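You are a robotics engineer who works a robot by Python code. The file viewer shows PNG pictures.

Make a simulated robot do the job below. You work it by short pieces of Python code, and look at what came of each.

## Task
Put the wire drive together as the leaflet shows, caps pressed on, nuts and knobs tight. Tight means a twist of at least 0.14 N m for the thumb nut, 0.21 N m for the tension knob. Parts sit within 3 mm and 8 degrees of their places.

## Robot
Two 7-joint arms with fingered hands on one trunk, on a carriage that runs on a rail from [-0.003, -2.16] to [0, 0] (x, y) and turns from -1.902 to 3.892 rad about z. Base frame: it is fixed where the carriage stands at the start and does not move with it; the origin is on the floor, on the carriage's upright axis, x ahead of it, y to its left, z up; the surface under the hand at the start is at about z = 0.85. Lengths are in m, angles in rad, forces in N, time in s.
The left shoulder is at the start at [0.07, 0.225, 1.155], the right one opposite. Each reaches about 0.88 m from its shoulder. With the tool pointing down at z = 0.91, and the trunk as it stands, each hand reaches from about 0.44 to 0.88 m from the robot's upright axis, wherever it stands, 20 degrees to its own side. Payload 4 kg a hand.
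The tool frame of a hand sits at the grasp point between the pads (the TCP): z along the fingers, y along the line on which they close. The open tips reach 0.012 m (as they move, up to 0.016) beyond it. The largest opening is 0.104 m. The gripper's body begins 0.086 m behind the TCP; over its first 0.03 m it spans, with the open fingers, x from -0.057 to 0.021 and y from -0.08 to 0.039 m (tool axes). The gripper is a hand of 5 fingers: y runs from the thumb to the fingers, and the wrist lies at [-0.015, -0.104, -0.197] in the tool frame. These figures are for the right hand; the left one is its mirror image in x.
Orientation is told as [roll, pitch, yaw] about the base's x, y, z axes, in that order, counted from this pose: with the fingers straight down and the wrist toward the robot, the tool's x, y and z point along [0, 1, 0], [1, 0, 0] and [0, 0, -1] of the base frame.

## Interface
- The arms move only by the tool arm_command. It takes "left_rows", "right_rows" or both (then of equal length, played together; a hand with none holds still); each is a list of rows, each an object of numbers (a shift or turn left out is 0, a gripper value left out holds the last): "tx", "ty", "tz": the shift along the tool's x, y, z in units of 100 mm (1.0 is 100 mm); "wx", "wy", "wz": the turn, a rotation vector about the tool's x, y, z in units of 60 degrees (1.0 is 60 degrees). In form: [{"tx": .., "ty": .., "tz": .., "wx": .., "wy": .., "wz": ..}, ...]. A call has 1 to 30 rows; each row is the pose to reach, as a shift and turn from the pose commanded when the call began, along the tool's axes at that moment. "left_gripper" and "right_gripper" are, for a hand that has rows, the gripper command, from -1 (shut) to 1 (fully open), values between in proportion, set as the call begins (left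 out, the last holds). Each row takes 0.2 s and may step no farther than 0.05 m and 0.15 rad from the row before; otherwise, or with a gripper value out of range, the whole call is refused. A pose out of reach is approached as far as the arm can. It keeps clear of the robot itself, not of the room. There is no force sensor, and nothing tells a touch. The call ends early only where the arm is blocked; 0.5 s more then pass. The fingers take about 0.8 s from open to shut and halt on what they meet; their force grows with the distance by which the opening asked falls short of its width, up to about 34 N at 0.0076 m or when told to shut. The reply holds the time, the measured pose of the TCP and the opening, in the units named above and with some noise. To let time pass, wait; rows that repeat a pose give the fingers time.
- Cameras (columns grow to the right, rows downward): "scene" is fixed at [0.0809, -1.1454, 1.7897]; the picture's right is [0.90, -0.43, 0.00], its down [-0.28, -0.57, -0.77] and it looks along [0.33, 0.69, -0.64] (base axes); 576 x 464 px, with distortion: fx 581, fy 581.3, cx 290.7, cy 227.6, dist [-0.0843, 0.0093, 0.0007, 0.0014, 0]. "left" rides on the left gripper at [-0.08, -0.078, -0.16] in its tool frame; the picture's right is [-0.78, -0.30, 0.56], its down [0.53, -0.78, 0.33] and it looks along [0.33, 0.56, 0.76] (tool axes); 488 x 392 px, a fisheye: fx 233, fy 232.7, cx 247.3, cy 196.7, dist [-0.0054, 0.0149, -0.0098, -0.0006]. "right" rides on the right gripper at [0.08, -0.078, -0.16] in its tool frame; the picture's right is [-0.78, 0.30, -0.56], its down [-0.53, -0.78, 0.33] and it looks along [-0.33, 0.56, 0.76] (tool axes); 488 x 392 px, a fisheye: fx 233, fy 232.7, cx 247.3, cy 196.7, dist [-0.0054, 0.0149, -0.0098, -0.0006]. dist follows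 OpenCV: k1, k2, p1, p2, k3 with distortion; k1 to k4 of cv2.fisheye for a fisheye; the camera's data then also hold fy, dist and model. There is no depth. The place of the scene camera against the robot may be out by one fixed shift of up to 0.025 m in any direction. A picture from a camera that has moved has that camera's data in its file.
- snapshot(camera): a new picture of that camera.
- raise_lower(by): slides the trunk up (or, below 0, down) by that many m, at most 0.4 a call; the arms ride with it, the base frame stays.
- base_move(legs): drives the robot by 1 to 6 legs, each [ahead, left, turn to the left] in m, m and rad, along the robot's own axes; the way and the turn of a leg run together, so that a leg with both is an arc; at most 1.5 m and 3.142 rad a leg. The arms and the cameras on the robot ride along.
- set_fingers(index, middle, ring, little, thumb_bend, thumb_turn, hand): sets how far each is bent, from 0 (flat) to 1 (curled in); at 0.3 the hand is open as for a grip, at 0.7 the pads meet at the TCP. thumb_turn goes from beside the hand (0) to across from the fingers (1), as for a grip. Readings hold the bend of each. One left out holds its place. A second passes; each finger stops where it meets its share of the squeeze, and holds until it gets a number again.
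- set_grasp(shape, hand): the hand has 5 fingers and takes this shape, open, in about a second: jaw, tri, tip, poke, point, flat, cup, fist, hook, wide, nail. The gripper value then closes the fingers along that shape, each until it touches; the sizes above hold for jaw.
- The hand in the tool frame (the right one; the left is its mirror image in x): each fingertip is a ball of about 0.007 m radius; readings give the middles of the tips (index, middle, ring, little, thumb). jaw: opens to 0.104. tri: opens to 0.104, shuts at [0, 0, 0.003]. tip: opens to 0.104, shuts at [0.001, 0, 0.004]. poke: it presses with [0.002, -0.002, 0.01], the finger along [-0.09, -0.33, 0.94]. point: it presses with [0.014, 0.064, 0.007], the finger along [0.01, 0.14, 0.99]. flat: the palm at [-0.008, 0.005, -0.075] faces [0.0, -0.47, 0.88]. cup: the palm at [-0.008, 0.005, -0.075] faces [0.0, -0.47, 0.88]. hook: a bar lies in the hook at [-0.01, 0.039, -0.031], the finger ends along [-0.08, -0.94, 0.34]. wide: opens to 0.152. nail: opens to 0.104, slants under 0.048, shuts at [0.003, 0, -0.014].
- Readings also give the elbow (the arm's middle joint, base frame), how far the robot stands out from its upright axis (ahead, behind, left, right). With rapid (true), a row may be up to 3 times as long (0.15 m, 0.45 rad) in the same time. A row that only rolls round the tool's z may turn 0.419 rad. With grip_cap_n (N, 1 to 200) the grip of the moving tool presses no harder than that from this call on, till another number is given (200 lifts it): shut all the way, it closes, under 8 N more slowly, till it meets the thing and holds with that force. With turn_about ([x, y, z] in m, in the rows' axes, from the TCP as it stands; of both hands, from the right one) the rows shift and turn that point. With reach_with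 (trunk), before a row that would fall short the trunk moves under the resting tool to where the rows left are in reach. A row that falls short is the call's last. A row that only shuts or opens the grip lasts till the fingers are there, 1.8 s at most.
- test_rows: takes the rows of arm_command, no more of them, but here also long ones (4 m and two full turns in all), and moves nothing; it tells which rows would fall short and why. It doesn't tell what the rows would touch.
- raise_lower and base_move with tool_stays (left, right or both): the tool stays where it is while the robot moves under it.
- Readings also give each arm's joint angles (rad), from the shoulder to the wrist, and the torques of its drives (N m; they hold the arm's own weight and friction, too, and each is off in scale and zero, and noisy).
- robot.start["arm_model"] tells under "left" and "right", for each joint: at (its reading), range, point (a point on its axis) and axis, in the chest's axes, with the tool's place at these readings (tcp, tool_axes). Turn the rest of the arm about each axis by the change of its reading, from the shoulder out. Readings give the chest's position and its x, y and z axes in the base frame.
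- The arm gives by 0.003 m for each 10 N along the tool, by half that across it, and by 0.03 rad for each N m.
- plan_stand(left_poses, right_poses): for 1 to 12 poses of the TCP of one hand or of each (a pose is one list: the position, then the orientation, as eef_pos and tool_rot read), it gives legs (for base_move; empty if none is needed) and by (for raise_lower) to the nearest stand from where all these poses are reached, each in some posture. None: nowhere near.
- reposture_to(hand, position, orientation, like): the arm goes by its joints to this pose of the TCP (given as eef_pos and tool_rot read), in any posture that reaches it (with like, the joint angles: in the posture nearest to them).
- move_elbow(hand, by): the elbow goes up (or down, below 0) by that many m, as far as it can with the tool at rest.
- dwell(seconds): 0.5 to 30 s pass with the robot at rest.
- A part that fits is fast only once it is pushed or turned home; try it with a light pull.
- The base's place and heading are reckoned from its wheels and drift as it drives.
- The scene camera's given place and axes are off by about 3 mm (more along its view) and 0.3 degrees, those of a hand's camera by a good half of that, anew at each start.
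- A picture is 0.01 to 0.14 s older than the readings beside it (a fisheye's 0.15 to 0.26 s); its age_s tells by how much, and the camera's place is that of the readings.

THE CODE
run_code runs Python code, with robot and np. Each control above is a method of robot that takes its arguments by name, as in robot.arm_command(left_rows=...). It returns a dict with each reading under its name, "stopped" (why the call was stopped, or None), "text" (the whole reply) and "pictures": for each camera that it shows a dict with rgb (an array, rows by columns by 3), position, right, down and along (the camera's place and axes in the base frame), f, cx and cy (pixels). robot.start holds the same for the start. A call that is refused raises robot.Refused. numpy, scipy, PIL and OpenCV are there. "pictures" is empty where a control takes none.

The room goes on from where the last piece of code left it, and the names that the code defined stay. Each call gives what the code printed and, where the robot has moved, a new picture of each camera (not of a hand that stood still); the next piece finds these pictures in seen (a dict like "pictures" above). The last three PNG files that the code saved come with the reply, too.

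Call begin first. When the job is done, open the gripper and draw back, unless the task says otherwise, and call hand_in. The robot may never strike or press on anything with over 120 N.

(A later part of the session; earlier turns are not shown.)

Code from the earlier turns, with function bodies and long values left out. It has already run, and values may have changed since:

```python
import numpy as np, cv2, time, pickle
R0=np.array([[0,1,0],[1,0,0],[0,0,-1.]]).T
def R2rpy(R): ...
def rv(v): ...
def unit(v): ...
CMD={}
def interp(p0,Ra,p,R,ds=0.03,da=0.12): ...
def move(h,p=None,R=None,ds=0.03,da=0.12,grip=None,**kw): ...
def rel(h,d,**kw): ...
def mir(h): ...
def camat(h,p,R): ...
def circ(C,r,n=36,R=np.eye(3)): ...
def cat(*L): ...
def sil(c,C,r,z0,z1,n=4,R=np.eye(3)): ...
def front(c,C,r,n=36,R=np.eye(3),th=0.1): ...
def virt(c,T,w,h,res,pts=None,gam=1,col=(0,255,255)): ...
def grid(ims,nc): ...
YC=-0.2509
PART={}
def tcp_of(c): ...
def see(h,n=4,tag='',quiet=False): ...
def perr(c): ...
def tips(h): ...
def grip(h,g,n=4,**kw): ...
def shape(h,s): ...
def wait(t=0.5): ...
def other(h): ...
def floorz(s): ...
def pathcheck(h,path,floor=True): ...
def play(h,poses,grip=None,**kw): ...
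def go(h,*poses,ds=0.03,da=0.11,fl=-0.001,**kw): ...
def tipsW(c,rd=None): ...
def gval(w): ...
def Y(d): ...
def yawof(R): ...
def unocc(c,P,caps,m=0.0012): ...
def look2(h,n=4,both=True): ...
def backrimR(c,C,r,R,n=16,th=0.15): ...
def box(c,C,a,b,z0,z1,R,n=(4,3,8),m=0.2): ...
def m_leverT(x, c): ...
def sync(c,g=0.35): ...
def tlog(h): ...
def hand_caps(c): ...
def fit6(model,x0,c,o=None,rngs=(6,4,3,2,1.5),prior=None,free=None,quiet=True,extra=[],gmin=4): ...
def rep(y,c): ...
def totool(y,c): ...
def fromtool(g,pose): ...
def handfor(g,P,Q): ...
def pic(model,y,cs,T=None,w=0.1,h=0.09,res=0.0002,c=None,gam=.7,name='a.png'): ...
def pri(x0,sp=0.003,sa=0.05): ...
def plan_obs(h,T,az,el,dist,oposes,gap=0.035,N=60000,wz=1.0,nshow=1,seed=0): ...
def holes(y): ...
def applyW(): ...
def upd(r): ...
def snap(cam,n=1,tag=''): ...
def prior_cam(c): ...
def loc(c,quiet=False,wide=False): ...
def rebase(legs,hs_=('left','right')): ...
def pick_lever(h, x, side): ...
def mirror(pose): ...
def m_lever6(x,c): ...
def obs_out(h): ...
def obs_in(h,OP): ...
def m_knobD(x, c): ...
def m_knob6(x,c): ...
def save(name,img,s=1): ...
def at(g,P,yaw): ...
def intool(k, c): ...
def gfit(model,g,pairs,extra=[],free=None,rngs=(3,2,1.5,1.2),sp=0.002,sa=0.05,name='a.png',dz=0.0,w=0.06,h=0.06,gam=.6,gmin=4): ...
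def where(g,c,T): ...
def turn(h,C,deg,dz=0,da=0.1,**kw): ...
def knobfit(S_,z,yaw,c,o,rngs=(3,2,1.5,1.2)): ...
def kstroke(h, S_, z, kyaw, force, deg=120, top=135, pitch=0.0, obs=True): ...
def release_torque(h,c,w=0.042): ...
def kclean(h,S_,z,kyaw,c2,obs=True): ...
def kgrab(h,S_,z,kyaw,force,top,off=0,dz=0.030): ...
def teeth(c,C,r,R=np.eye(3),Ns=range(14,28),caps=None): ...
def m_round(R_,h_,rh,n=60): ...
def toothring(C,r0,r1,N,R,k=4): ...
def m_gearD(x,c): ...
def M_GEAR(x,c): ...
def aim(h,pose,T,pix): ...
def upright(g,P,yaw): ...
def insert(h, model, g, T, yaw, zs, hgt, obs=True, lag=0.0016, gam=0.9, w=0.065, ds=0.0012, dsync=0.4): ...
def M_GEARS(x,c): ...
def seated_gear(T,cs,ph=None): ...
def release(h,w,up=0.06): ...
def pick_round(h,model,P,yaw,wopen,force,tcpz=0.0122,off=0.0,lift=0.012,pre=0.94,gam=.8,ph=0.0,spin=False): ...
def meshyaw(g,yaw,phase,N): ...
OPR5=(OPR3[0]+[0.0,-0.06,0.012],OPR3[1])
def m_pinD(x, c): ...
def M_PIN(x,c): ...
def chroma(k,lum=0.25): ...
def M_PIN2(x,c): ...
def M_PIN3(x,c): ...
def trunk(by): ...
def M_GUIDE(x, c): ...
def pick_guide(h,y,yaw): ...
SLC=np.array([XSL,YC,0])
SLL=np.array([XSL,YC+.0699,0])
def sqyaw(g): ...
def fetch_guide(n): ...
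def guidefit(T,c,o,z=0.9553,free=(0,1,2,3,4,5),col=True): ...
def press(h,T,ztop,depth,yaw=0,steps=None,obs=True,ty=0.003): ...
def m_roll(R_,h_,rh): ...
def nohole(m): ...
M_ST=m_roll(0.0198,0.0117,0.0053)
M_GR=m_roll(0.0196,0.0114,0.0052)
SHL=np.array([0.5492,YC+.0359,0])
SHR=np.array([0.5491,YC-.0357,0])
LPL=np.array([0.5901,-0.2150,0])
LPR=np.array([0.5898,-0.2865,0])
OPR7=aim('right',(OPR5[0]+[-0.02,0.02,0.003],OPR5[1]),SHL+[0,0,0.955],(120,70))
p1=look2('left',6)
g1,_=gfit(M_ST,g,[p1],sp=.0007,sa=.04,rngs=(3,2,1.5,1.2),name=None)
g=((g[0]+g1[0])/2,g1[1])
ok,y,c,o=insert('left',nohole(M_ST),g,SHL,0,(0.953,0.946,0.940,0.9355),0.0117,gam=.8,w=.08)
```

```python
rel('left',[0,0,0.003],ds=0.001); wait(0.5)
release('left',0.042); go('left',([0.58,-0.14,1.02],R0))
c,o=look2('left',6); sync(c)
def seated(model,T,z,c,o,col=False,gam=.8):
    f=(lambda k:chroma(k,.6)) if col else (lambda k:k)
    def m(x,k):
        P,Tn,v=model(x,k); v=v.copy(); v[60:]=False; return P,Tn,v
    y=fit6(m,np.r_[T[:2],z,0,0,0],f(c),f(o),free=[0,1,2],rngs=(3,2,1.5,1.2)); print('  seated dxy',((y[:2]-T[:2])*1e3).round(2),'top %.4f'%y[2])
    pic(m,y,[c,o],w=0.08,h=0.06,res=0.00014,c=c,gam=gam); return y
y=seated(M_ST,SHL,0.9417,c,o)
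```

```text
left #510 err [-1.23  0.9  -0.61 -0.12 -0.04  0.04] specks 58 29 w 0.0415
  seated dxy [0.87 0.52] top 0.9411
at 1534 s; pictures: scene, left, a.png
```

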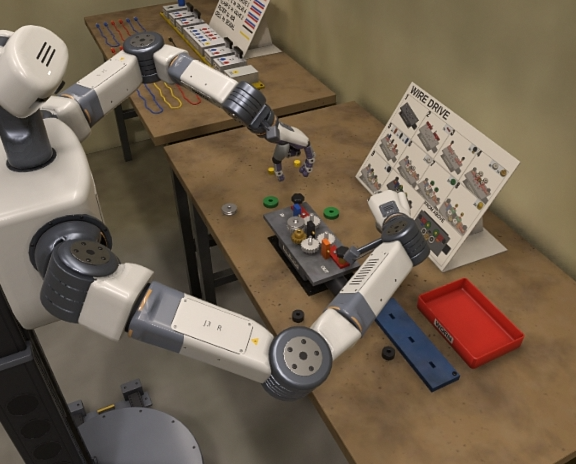

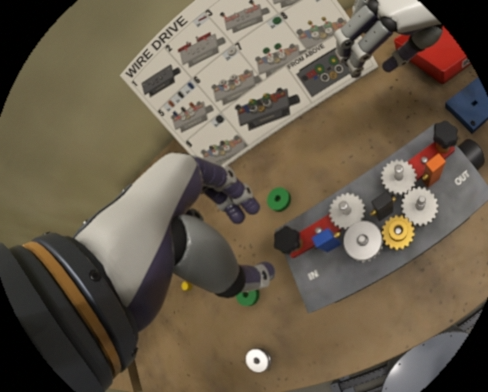

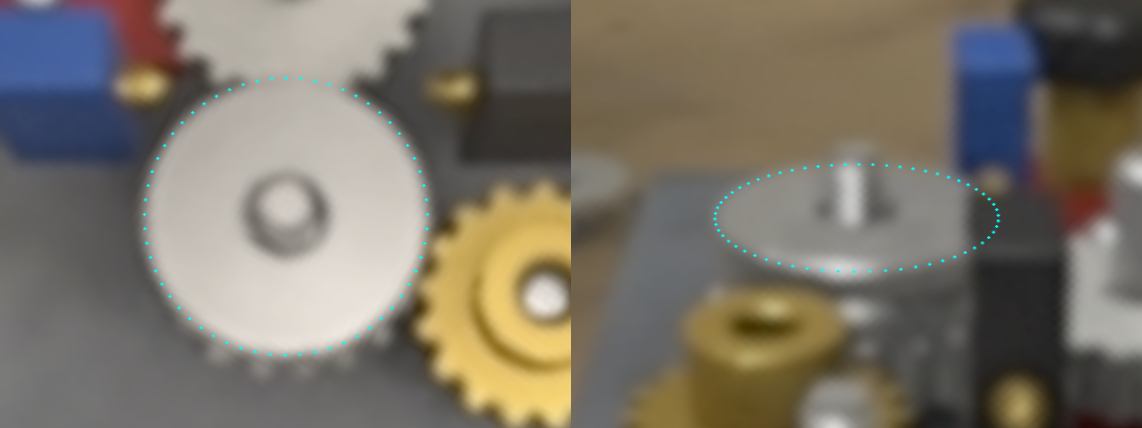

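```python
import inspect
import glob,re,os
fs=sorted(glob.glob('/workdir/runs/start0/lib*.py'),key=lambda s:int(re.findall(r'lib(\d+)',s)[0]))
src={}
import ast
for f in fs:
    t=open(f).read()
    try: tr=ast.parse(t)
    except Exception as e: print(f,e); continue
    for n in tr.body:
        if isinstance(n,ast.FunctionDef): src[n.name]=ast.get_source_segment(t,n)
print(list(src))
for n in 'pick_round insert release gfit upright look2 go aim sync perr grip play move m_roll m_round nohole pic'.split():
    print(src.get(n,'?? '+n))
```

```text
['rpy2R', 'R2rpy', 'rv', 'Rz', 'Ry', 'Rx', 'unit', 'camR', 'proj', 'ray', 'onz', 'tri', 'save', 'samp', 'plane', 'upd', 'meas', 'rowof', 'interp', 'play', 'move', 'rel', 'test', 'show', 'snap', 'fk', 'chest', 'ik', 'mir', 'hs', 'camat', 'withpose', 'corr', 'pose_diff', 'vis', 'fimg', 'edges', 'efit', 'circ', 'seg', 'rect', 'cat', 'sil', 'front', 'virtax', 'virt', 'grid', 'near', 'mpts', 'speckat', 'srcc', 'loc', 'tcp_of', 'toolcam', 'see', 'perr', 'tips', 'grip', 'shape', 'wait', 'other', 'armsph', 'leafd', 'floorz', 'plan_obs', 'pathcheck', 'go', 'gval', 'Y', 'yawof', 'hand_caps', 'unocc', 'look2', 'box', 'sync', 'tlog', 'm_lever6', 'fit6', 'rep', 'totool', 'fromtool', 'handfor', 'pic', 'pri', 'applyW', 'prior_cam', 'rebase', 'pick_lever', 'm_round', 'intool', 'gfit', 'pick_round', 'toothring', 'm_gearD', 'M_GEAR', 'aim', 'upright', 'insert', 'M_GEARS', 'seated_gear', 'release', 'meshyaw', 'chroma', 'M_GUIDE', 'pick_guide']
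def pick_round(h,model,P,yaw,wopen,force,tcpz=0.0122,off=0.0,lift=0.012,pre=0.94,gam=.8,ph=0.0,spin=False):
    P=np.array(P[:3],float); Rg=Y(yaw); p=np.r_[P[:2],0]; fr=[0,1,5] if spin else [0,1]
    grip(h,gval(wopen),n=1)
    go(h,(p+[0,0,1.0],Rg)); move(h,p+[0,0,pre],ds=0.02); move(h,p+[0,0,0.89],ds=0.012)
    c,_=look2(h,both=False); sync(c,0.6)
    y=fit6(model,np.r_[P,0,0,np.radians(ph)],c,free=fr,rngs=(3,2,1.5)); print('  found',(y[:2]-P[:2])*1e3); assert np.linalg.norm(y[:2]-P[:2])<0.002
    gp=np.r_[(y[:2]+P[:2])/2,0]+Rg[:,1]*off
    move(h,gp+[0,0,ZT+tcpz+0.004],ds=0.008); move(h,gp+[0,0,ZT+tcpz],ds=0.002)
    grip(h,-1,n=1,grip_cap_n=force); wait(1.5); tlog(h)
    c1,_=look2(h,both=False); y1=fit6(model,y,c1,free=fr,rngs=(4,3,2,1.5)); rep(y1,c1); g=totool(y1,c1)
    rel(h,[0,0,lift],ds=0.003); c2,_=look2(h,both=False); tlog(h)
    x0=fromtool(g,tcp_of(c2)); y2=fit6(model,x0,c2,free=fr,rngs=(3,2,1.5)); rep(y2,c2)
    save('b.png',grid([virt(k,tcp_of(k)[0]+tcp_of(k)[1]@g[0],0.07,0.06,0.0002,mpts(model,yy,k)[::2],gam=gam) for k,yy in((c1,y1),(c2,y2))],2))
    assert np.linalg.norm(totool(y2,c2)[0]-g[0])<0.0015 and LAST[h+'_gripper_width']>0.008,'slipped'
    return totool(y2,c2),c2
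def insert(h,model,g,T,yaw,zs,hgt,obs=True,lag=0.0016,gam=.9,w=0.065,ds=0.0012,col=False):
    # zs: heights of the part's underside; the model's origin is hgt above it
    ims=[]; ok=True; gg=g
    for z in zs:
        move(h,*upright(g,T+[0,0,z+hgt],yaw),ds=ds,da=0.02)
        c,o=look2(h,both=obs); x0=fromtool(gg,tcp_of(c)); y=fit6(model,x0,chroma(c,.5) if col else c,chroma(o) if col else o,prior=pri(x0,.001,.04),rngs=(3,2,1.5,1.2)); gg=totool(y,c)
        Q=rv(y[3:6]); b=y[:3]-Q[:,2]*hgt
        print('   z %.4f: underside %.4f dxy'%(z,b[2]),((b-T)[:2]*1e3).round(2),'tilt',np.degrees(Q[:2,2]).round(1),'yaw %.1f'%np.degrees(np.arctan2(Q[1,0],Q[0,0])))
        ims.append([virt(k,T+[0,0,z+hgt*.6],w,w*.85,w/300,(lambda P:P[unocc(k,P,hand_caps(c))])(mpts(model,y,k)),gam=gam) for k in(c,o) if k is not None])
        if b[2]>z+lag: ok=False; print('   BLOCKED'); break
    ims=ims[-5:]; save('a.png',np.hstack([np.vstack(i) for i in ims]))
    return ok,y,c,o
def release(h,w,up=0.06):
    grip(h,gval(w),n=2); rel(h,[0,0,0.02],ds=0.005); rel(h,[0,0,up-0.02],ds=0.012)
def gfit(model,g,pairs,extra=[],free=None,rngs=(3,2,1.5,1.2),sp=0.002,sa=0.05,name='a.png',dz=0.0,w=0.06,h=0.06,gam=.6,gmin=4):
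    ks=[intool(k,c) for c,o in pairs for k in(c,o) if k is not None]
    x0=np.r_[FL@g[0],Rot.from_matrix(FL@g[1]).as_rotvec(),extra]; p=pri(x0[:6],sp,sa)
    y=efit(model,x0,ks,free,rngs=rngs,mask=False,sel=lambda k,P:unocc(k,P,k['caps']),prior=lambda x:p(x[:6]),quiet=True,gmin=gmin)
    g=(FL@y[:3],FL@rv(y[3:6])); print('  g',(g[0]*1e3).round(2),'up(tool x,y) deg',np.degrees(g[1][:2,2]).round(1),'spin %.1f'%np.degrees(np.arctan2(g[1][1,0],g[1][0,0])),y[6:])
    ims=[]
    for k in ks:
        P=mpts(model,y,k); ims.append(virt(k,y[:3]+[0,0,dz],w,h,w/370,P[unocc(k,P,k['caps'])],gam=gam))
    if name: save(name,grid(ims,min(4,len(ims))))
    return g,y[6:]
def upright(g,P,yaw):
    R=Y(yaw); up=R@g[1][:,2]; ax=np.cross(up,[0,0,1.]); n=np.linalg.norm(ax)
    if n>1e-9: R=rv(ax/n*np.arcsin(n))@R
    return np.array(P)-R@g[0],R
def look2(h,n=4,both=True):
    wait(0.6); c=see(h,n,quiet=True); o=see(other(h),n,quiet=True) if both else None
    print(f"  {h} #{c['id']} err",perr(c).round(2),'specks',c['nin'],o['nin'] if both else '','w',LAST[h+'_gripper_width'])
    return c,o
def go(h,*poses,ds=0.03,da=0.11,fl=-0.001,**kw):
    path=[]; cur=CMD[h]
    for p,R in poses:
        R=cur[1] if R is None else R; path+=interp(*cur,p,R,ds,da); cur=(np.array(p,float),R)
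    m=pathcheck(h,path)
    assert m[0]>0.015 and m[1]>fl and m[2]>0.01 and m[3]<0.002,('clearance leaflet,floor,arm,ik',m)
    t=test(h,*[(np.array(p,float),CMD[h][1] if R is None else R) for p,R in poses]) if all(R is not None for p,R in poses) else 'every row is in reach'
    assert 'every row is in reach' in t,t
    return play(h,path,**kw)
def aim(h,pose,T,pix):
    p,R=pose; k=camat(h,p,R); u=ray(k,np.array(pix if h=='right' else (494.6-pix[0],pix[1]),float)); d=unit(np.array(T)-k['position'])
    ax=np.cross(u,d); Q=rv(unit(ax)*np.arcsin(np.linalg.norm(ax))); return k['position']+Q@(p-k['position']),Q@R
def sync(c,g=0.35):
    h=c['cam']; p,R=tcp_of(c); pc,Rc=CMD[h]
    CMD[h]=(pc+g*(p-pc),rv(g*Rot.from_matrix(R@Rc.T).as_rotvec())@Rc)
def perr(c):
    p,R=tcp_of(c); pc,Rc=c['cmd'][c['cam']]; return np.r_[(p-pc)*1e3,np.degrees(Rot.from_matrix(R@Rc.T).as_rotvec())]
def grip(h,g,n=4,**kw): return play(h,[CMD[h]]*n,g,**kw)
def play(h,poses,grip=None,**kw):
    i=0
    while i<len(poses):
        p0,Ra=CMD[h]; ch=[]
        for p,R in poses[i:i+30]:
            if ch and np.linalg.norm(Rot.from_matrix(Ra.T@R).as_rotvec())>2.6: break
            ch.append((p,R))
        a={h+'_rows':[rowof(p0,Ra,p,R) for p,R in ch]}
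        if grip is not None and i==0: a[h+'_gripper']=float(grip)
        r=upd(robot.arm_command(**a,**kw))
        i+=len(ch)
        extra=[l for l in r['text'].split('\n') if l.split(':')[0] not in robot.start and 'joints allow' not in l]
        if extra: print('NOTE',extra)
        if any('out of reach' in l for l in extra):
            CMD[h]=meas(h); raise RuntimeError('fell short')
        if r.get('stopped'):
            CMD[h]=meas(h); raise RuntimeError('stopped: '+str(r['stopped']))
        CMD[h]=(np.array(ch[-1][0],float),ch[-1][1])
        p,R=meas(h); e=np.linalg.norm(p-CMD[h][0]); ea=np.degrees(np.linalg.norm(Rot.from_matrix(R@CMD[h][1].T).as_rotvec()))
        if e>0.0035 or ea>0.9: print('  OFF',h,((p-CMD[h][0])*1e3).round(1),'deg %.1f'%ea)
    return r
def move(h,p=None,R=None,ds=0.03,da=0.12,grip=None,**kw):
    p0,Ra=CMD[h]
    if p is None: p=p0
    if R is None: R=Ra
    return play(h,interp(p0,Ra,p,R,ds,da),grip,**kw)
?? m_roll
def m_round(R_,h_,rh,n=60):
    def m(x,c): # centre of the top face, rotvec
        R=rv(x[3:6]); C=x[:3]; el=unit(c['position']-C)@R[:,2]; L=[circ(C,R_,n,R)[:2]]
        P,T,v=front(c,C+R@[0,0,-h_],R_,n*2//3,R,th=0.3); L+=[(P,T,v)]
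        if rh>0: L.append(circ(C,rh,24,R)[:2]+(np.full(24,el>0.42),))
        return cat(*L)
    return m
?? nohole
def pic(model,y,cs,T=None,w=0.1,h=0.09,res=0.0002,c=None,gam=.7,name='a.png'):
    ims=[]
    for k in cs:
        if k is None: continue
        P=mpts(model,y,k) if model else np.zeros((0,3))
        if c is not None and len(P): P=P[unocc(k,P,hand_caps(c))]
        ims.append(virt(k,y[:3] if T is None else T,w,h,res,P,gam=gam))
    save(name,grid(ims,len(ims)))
at 1534 s; pictures: none, as the robot has not moved
```

```python
for n in 'OPR3 OPR5 OPR6 OPR7 OPL3 OPL4 OPL7 OPL8 OPL9'.split():
    p,R=globals()[n]; k=camat('right' if n[2]=='R' else 'left',p,R); print(n,p.round(3),np.degrees(R2rpy(R)).round(0),'cam',k['position'].round(3))
print(CMD['right'][0],CMD['left'][0])
g,c=pick_round('left',M_ST,PART['steel2'],0,0.054,9)
rel('left',[0,0,0.13],ds=0.015); print((g[0]*1e3).round(1))
```

```text
OPR3 [ 0.711 -0.3    0.959] [-22. -28.  88.] cam [ 0.575 -0.419  1.025]
OPR5 [ 0.711 -0.36   0.971] [-22. -28.  88.] cam [ 0.575 -0.479  1.037]
OPR6 [ 0.696 -0.356  0.971] [-24. -27.  86.] cam [ 0.555 -0.469  1.037]
OPR7 [ 0.7   -0.346  0.983] [-24. -31.  85.] cam [ 0.555 -0.459  1.04 ]
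OPL3 [ 0.735 -0.042  0.958] [ 25. -28. -83.] cam [0.582 0.061 1.019]
OPL4 [ 0.711 -0.202  0.959] [ 22. -28. -88.] cam [ 0.572 -0.084  1.025]
OPL7 [ 0.717 -0.226  0.974] [ 23. -29. -86.] cam [ 0.572 -0.114  1.037]
OPL8 [ 0.717 -0.176  0.974] [ 23. -29. -86.] cam [ 0.572 -0.064  1.037]
OPL9 [ 0.717 -0.096  0.969] [ 23. -29. -86.] cam [0.572 0.016 1.032]
[ 0.6997 -0.346   0.9825] [ 0.5796 -0.1397  1.0198]
  left #512 err [-0.28 -1.   -0.33 -0.15 -0.03 -0.03] specks 36  w 0.0517
  found [-0.0535 -0.2792]
  t 1543.4 w 31.7 [[-9.6, 22.0, 3.3], [9.1, 22.6, 4.1], [0.1, -26.0, 2.4]]
  left #513 err [ 0.42  0.01  0.38 -0.01 -0.12 -0.01] specks 32  w 0.0317
  part [0.4655 0.0036 0.8618] up deg [0. 0.] yaw 0.0 in tool [0.43 0.14 0.92]
  left #514 err [ 0.95  0.1   0.31 -0.04 -0.07  0.01] specks 34  w 0.0323
  t 1545.8 w 32.3 [[-9.6, 22.0, 3.3], [7.3, 23.4, 3.4], [0.1, -26.0, 2.4]]
  part [0.4659 0.0039 0.8737] up deg [0. 0.] yaw 0.0 in tool [0.62 0.03 0.92]
[0.6 0.  0.9]
at 1548 s; pictures: scene, left, b.png
```

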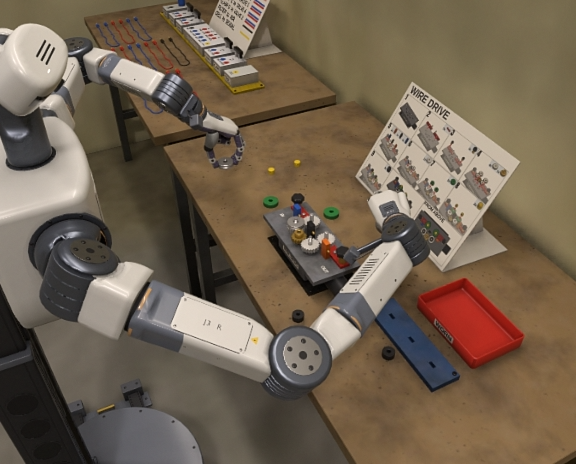

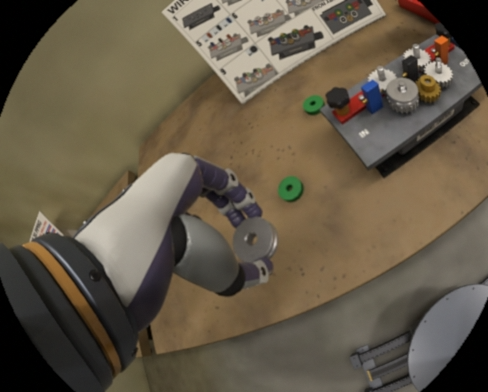

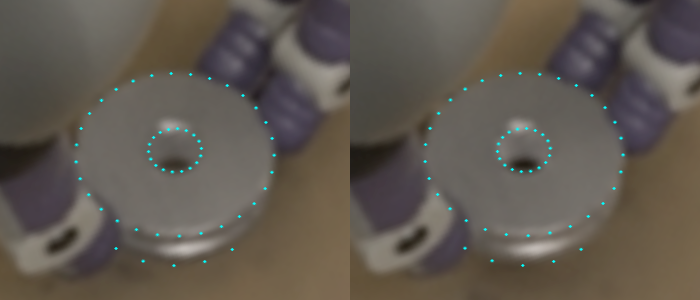

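```python
OPR8=(OPR7[0]+[0,-0.065,0],OPR7[1])
go('right',OPR8)
T=np.r_[SHR[:2],0]
go('left',(T+[0,0.04,1.02],Y(0)),(T+[0,0,1.005],Y(0)))
move('left',T+[0,0,0.982],ds=0.008)
p1=look2('left'); sync(p1[0],.6)
g,_=gfit(M_ST,g,[p1])
ok,y,c,o=insert('left',M_ST,g,T,0,(0.960,),0.0117,ds=.004)
```

```text
left #515 err [-0.18  0.08 -0.43 -0.09 -0.03  0.03] specks 66 28 w 0.0315
  g [0.59 0.14 0.65] up(tool x,y) deg [-2.1 -0.9] spin 90.0 []
  left #517 err [ 0.58 -0.36 -0.06 -0.07  0.02  0.07] specks 72 30 w 0.0315
   z 0.9600: underside 0.9598 dxy [ 0.68 -0.2 ] tilt [-0.   0.2] yaw 0.1
at 1555 s; pictures: scene, right, left, a.png
```

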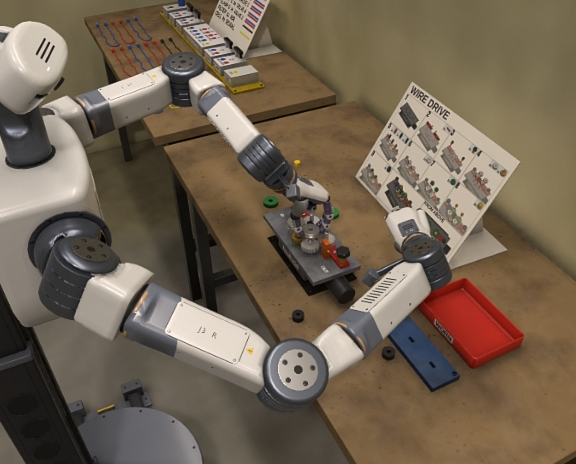

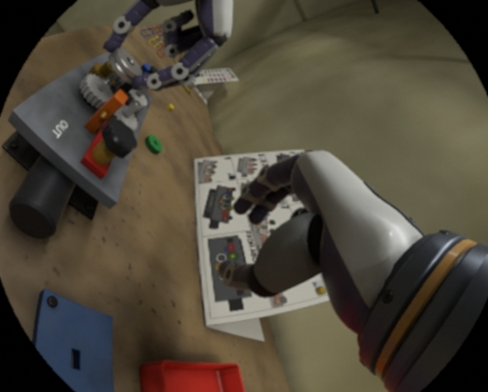

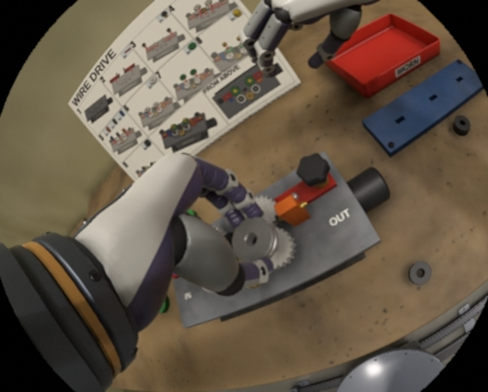

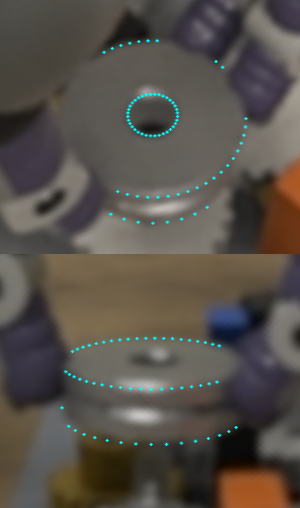

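```python
sync(c,.6)
ok,y,c,o=insert('left',nohole(M_ST),g,T,0,(0.953,0.946,0.940),0.0117)
print(ok); tlog('left')
```

```text
left #519 err [ 0.16 -0.1  -0.34 -0.07 -0.02  0.06] specks 66 28 w 0.0315
   z 0.9530: underside 0.9523 dxy [0.2  0.33] tilt [ 0.1 -0.1] yaw 0.0
  left #521 err [-0.49  0.31  0.14 -0.04  0.01  0.05] specks 67 28 w 0.0315
   z 0.9460: underside 0.9458 dxy [-0.62  0.76] tilt [ 0.2 -0. ] yaw 0.0
  left #523 err [-0.01  0.52  0.54 -0.05 -0.03  0.05] specks 64 28 w 0.0322
   z 0.9400: underside 0.9403 dxy [-0.44  1.03] tilt [-0.4  0. ] yaw 0.0
True
  t 1561.2 w 32.2 [[-7.4, 21.1, 3.9], [7.2, 22.4, 3.3], [0.0, -26.6, 3.5]]
at 1561 s; pictures: scene, left, a.png
```

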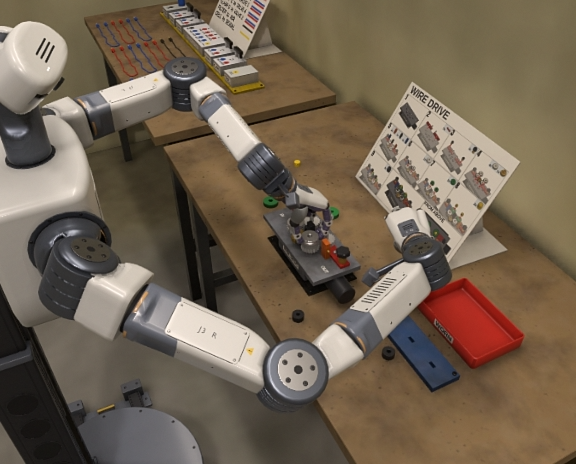

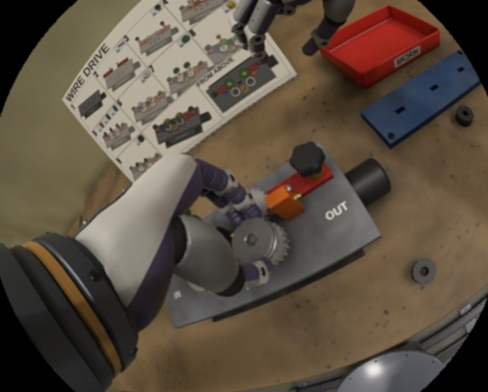

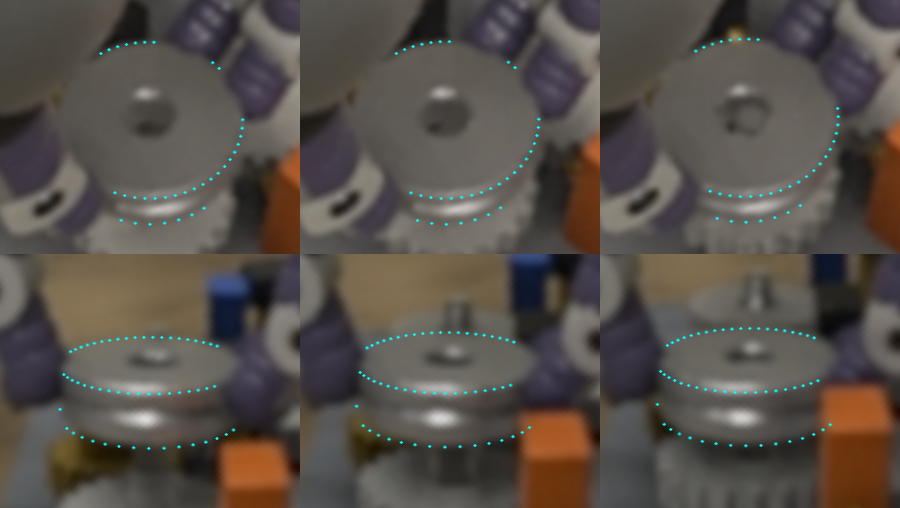

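```python
rel('left',[0.0003,-0.0008,0],ds=0.001); rel('left',[0,0,-0.0012],ds=0.001)
c,o=look2('left'); x0=fromtool(g,tcp_of(c)); y=fit6(nohole(M_ST),x0,c,o,prior=pri(x0,.001,.04),rngs=(3,2,1.5,1.2)); print((y[:2]-T[:2])*1e3,y[2]-0.0117)
release('left',0.042)
go('left',([0.58,-0.19,1.02],R0))
c,o=look2('left'); y=seated(M_ST,SHR,0.9417,c,o)
```

```text
left #525 err [ 0.47  0.17  0.38 -0.06 -0.17  0.07] specks 65 29 w 0.0323
[ 0.1581 -0.23  ] 0.9391858391867124
  left #527 err [ 0.54  0.45 -0.34 -0.1  -0.11 -0.01] specks 60 28 w 0.0415
  seated dxy [ 0.79 -0.17] top 0.9412
at 1569 s; pictures: scene, left, a.png
```

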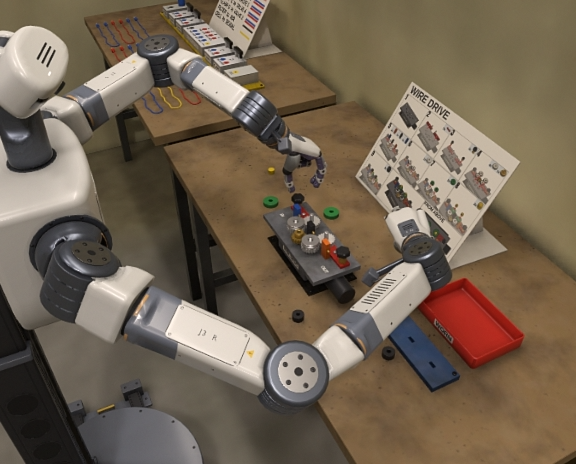

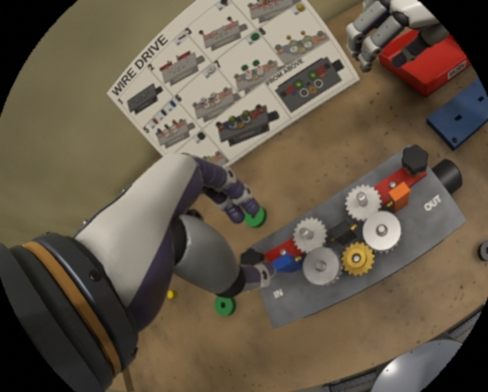

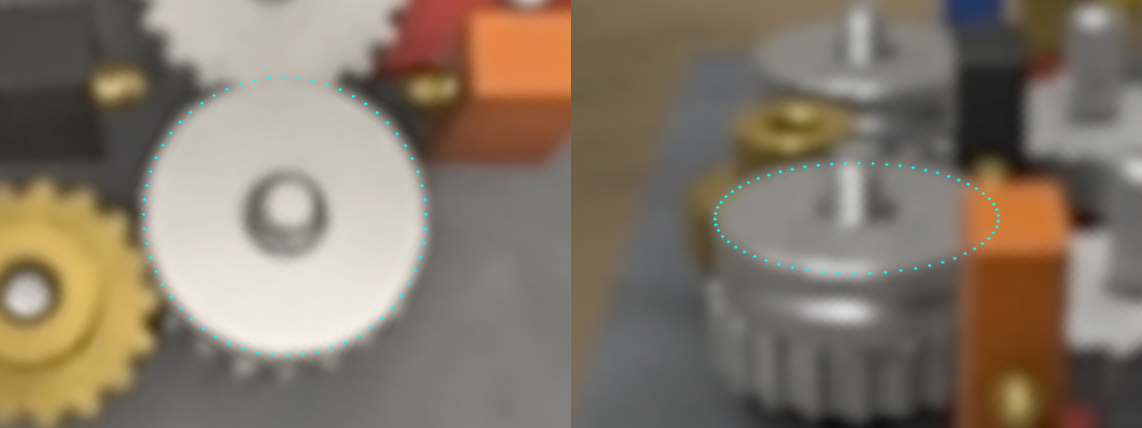

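```python
g,c=pick_round('left',M_GR,PART['green2'],0,0.054,9,tcpz=0.0125)
rel('left',[0,0,0.13],ds=0.015); print((g[0]*1e3).round(1))
```

```text
left #529 err [ 0.46  1.    0.73 -0.13 -0.1  -0.06] specks 46  w 0.0526
  found [-0.0866 -0.0171]
  t 1578.8 w 32.7 [[-9.2, 22.8, 4.2], [8.9, 24.2, 4.2], [-0.5, -25.2, 3.1]]
  left #530 err [ 0.24 -0.05  0.7  -0.03 -0.12 -0.03] specks 36  w 0.0327
  part [ 0.5756 -0.0164  0.8615] up deg [0. 0.] yaw 0.0 in tool [-0.14  0.64  1.88]
  left #531 err [ 0.19  0.41  0.03 -0.03 -0.04 -0.02] specks 39  w 0.0331
  t 1581.2 w 33.1 [[-9.2, 22.8, 4.2], [8.9, 23.2, 3.1], [1.0, -24.6, 3.1]]
  part [ 0.5756 -0.0158  0.8728] up deg [0.1 0. ] yaw 0.0 in tool [0.03 0.72 1.88]
[0.  0.7 1.9]
at 1583 s; pictures: scene, left, b.png
```

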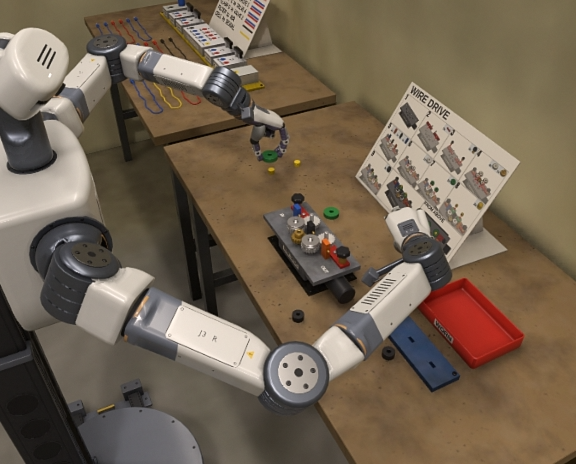

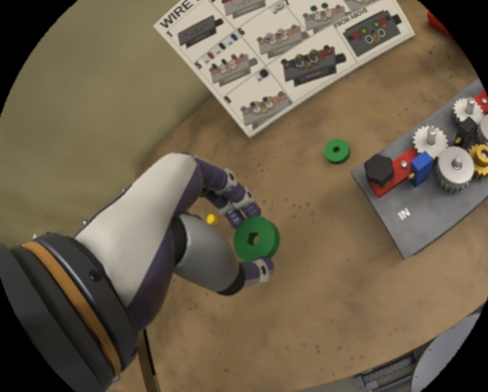

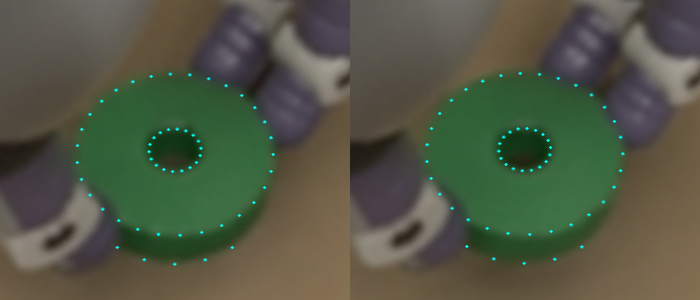

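```python
T=np.r_[LPR[:2],0]
go('left',(T+[0,0.04,1.02],Y(0)),(T+[0,0,1.005],Y(0)))
move('left',T+[0,0,0.984],ds=0.008)
p1=look2('left'); sync(p1[0],.6)
g,_=gfit(M_GR,g,[(chroma(p1[0],.5),chroma(p1[1],.5))],name='b.png')
ok,y,c,o=insert('left',M_GR,g,T,0,(0.959,),0.0114,ds=.004,col=True)
```

```text
left #532 err [-0.49 -0.87 -0.62 -0.09 -0.11 -0.05] specks 58 30 w 0.0327
  g [-0.05  0.12  1.28] up(tool x,y) deg [-2.2  0.6] spin 90.0 []
  left #534 err [ 0.15 -0.26 -0.56  0.31  0.21 -0.07] specks 61 31 w 0.0319
   z 0.9590: underside 0.9583 dxy [ 0.27 -0.86] tilt [-0.6  0.2] yaw -0.0
at 1589 s; pictures: scene, left, b.png, a.png
```

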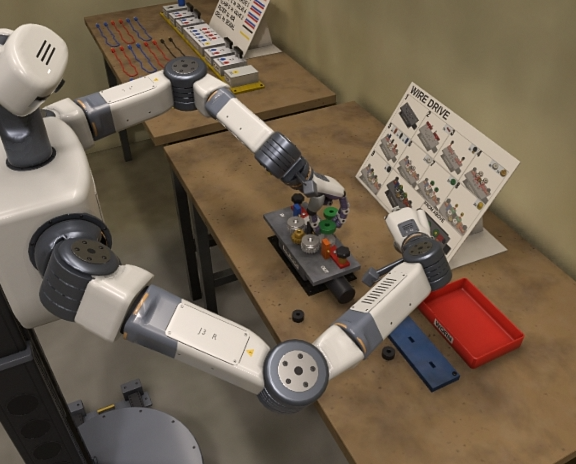

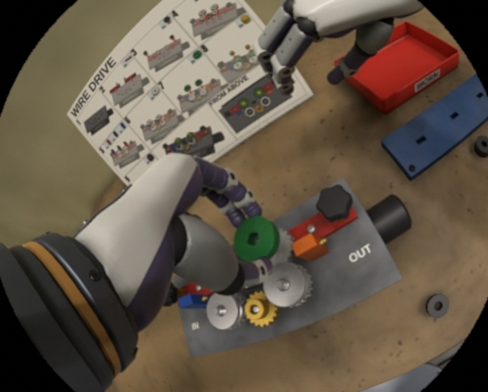

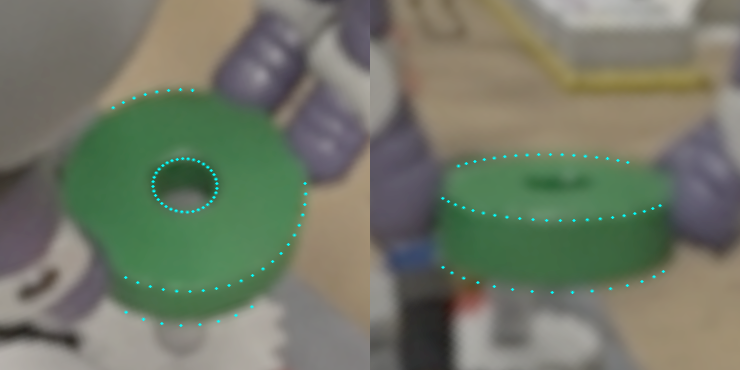

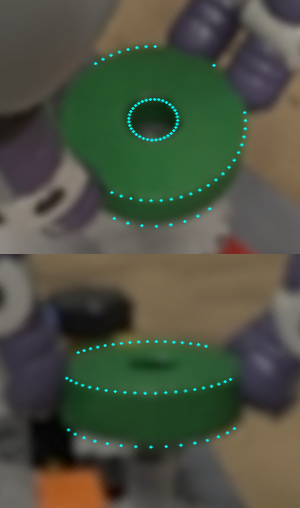

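```python
g=totool(y,c); sync(c,.6)
ok,y,c,o=insert('left',M_GR,g,T,0,(0.952,),0.0114,col=True)
g=totool(y,c); sync(c,.6)
ok,y,c,o=insert('left',nohole(M_GR),g,T,0,(0.9475,0.944),0.0114,col=True)
print(ok); tlog('left'); print((tipsW(c)*1e3).round(1))
```

```text
left #536 err [ 0.55 -0.41  0.03  0.01 -0.19 -0.04] specks 60 28 w 0.0328
   z 0.9520: underside 0.9521 dxy [ 0.91 -0.44] tilt [-0.3 -0. ] yaw -0.0
  left #538 err [-0.13 -0.19  0.55  0.19  0.16 -0.03] specks 57 30 w 0.032
   z 0.9475: underside 0.9476 dxy [-0.02  0.51] tilt [ 1.6 -0.9] yaw -0.1
  left #540 err [ 0.    0.07  0.27  0.21  0.16 -0.06] specks 57 29 w 0.032
   z 0.9440: underside 0.9443 dxy [ 0.01 -0.04] tilt [0.3 1.2] yaw 0.3
True
  t 1594.5 w 32.0 [[-7.5, 23.2, 4.0], [9.0, 23.4, 3.7], [0.8, -25.2, 3.0]]
[[ 612.6 -293.4  953. ]
 [ 612.8 -276.9  952.8]
 [ 585.8 -258.6 1022. ]
 [ 584.6 -247.1 1026.1]
 [ 564.2 -285.   954.2]]
at 1595 s; pictures: scene, left, a.png
```

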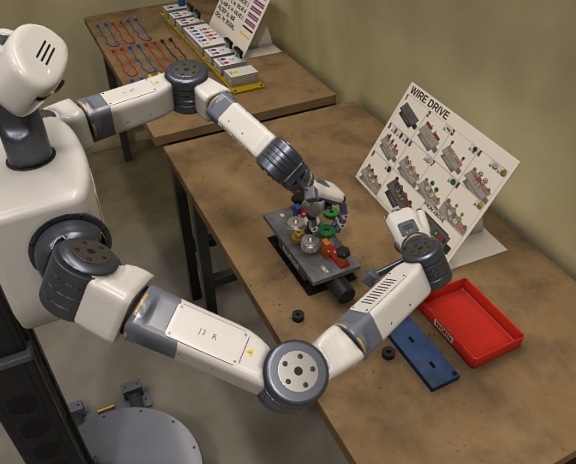

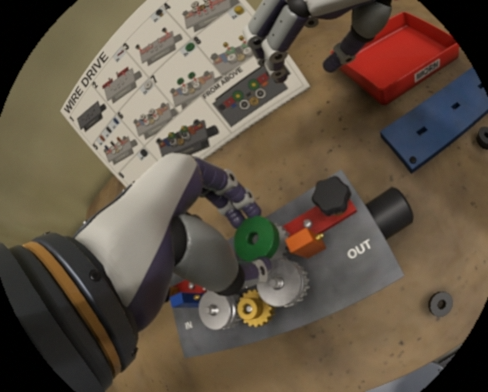

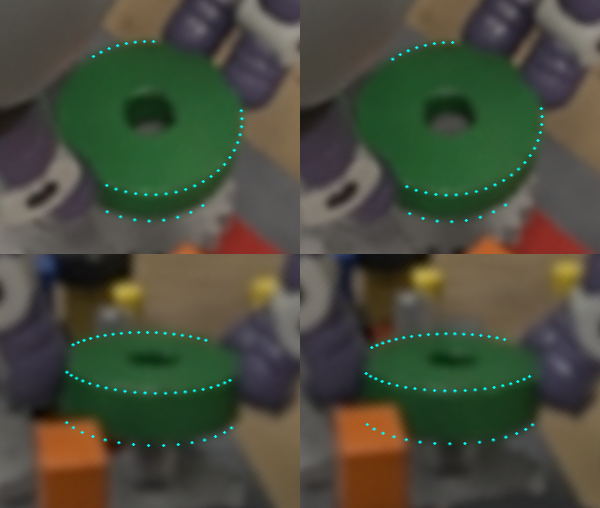

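```python
rel('left',[0.0003,0,-0.0028],ds=0.001); wait(0.5); c=see('left',3,quiet=True); print(perr(c).round(2)); tlog('left')
release('left',0.039)
go('left',([0.60,-0.19,1.02],R0))
c,o=look2('left'); y=seated(M_GR,LPR,0.9415,c,o,col=True)
```

```text
[-0.2   0.18  0.7   0.19  0.18 -0.03]
  t 1595.9 w 32.0 [[-7.5, 23.2, 4.0], [9.0, 23.4, 3.7], [0.8, -25.2, 3.0]]
  left #543 err [-0.02  1.26  0.08  0.22  0.15 -0.06] specks 53 29 w 0.0382
  seated dxy [ 0.28 -0.32] top 0.9411
at 1602 s; pictures: scene, left, a.png
```

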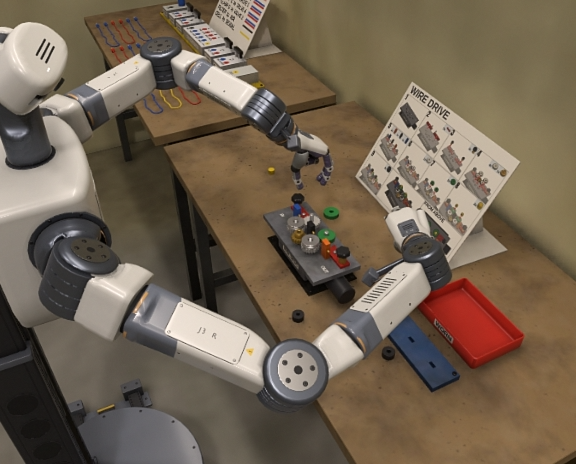

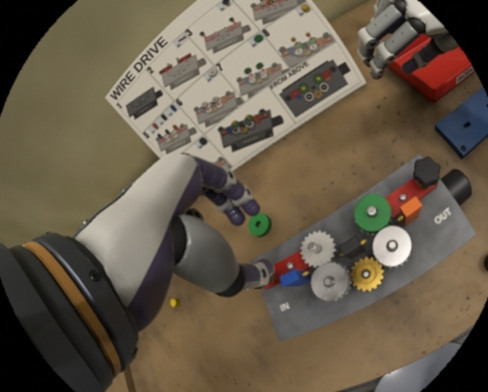

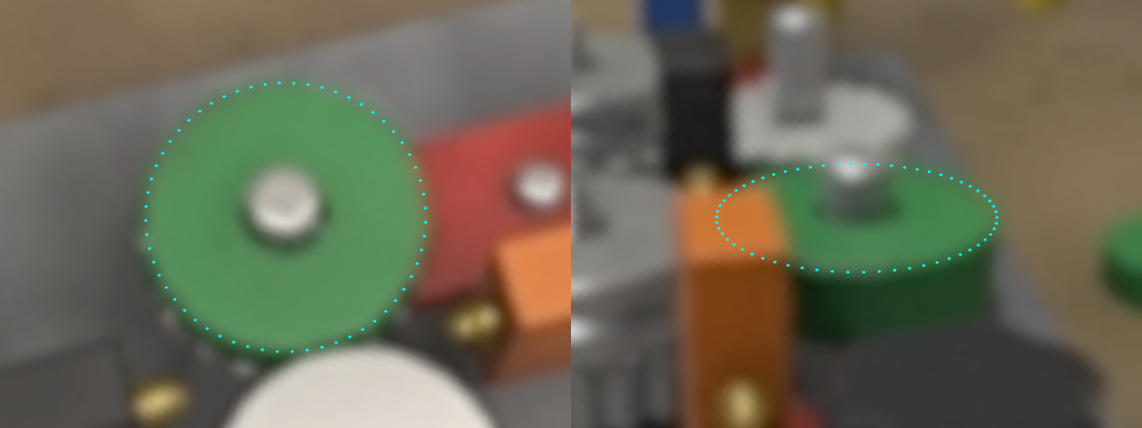

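```python
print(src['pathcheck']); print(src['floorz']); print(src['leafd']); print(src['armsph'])
P=PART['green1']
for yaw in (0,-30,-45,-60):
    path=interp(*CMD['left'],np.r_[P[:2],1.0],Y(yaw),.03,.11)+interp(np.r_[P[:2],1.0],Y(yaw),np.r_[P[:2],0.8625],Y(yaw),.02,.11)
    print(yaw,pathcheck('left',path))
```

```text
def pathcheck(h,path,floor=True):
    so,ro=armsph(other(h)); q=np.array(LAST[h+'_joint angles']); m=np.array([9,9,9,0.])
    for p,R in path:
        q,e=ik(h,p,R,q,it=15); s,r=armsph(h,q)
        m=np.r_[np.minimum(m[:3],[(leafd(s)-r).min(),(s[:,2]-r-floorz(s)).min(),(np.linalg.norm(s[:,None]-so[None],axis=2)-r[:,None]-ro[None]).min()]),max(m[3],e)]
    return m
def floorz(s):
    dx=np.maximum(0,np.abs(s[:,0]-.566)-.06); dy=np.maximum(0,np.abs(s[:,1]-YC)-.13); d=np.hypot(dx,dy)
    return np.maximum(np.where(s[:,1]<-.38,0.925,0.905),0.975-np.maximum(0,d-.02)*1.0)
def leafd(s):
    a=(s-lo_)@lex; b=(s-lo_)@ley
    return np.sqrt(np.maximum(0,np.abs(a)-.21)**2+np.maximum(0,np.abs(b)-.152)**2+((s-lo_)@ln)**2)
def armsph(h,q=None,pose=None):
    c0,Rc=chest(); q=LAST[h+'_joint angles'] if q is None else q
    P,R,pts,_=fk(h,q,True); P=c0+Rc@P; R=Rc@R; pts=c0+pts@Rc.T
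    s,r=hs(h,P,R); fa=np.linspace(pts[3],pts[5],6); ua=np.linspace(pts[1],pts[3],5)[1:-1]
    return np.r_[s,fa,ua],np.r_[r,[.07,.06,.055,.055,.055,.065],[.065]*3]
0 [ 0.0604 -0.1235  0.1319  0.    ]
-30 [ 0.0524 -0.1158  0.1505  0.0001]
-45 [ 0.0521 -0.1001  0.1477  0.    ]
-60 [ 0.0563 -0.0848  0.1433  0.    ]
at 1602 s; pictures: none, as the robot has not moved
```

```python
g,c=pick_round('left',M_GR,PART['green1'],-50,0.054,9,tcpz=0.0125)
rel('left',[0,0,0.13],ds=0.015); print((g[0]*1e3).round(1))
```

```text
left #545 err [ 0.18  0.77  0.11 -0.1   0.01 -0.13] specks 51  w 0.0525
  found [-0.0286 -0.1341]
  t 1612.1 w 32.2 [[-8.7, 22.5, 4.5], [9.1, 22.5, 3.9], [-0.3, -24.9, 2.8]]
  left #546 err [-0.45 -0.21  0.95 -0.04  0.01 -0.03] specks 45  w 0.0325
  part [ 0.6948 -0.1291  0.8611] up deg [0. 0.] yaw 0.0 in tool [0.45 0.59 2.52]
  left #547 err [ 0.01  0.41  0.44 -0.03  0.04 -0.02] specks 51  w 0.0319
  t 1614.6 w 31.9 [[-9.0, 23.6, 4.4], [7.4, 22.8, 4.0], [-0.3, -24.9, 2.8]]
  part [ 0.695  -0.1287  0.8726] up deg [ 0. -0.] yaw 0.0 in tool [0.09 0.52 2.52]
[0.1 0.5 2.5]
at 1617 s; pictures: scene, left, b.png
```

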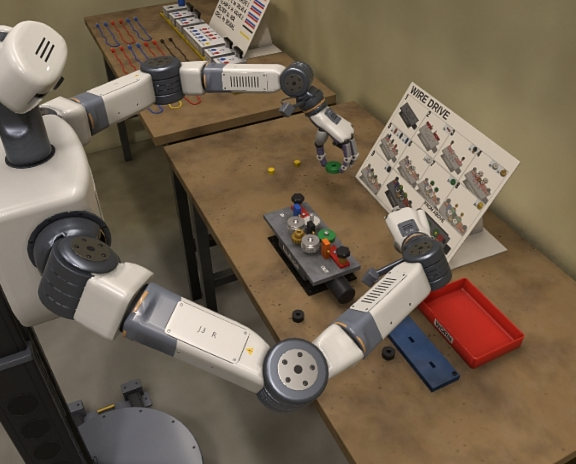

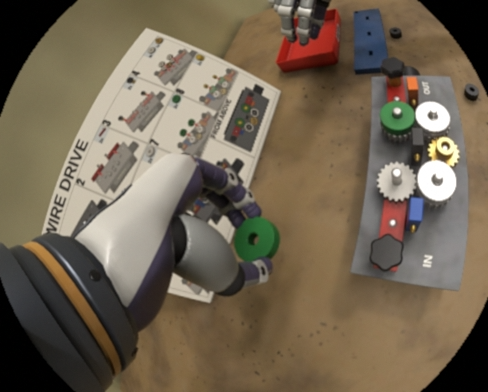

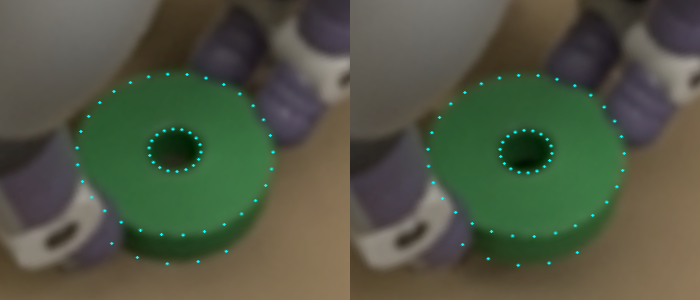

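```python
T=np.r_[LPL[:2],0]
go('left',(T+[0.03,0.04,1.02],Y(-20)),(T+[0,0,1.005],Y(0)))
go('right',OPR7)
move('left',T+[0,0,0.984],ds=0.008)
p1=look2('left'); sync(p1[0],.6)
g,_=gfit(M_GR,g,[(chroma(p1[0],.5),chroma(p1[1],.5))],name='b.png')
ok,y,c,o=insert('left',M_GR,g,T,0,(0.959,),0.0114,ds=.004,col=True)
g=totool(y,c); sync(c,.6)
ok,y,c,o=insert('left',M_GR,g,T,0,(0.952,),0.0114,col=True)
```

```text
left #548 err [ 0.13 -0.48 -0.69 -0.12  0.04  0.28] specks 54 31 w 0.0326
  g [-0.32 -0.08  1.88] up(tool x,y) deg [-0.9 -0.3] spin 40.3 []
  left #550 err [0.21 0.29 0.34 0.15 0.02 0.07] specks 55 29 w 0.0329
   z 0.9590: underside 0.9598 dxy [-0.11  0.87] tilt [-2.1 -2.3] yaw 49.8
  left #552 err [-0.43  0.28  0.65  0.17  0.16  0.05] specks 55 28 w 0.0326
   z 0.9520: underside 0.9525 dxy [-0.4   0.47] tilt [ 0.8 -1.4] yaw 50.6
at 1626 s; pictures: scene, right, left, b.png, a.png
```

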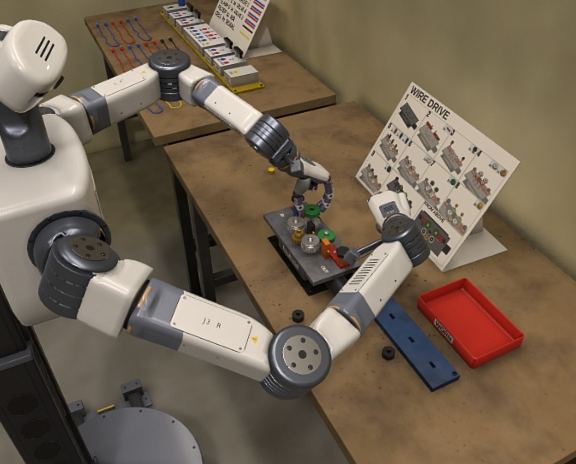

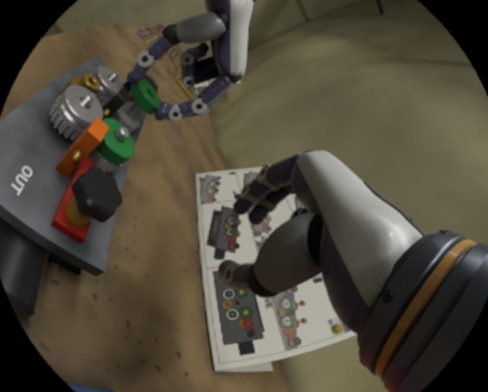

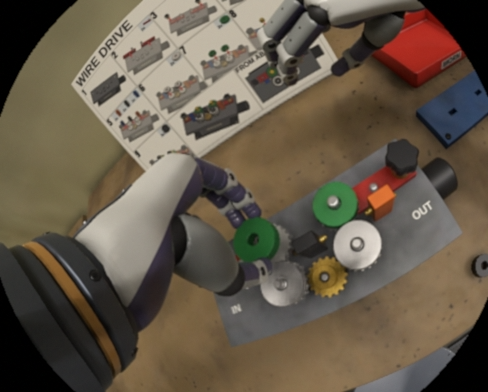

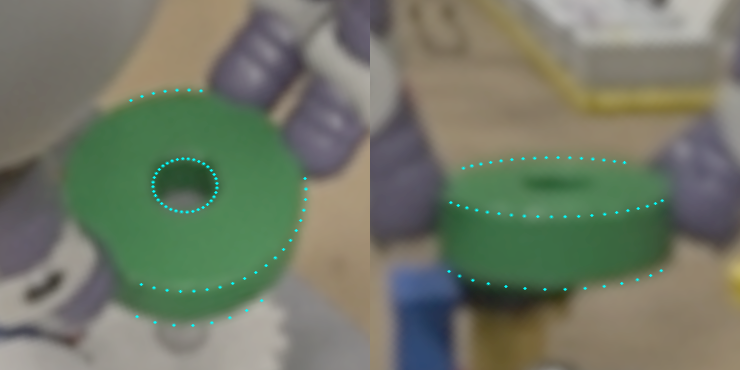

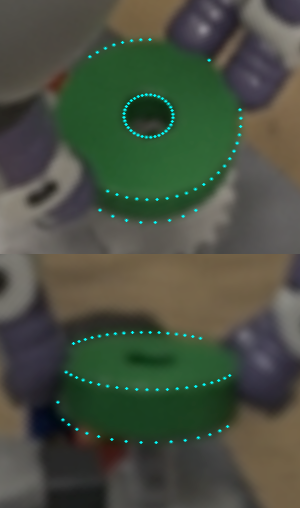

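```python
sync(c,.6)
ok,y,c,o=insert('left',nohole(M_GR),g,T,0,(0.9475,0.944),0.0114,col=True)
print(ok); tlog('left'); print((tipsW(c)*1e3).round(1))
```

```text
left #554 err [ 0.02  0.14 -0.14  0.18  0.18  0.05] specks 54 29 w 0.0326
   z 0.9475: underside 0.9470 dxy [0.15 0.5 ] tilt [ 1.7 -1.1] yaw 51.0
  left #556 err [ 0.08  0.03 -0.42  0.2   0.17  0.05] specks 54 31 w 0.0327
   z 0.9440: underside 0.9433 dxy [ 0.33 -0.21] tilt [ 2.6 -1.1] yaw 52.7
True
  t 1629.7 w 32.7 [[-7.7, 22.8, 4.0], [9.1, 22.1, 3.2], [-0.4, -24.5, 2.7]]
[[ 613.7 -222.6  951.7]
 [ 613.  -205.8  951.7]
 [ 589.3 -186.3 1021.5]
 [ 588.8 -174.6 1024.8]
 [ 566.5 -215.2  954.8]]
at 1630 s; pictures: scene, left, a.png
```

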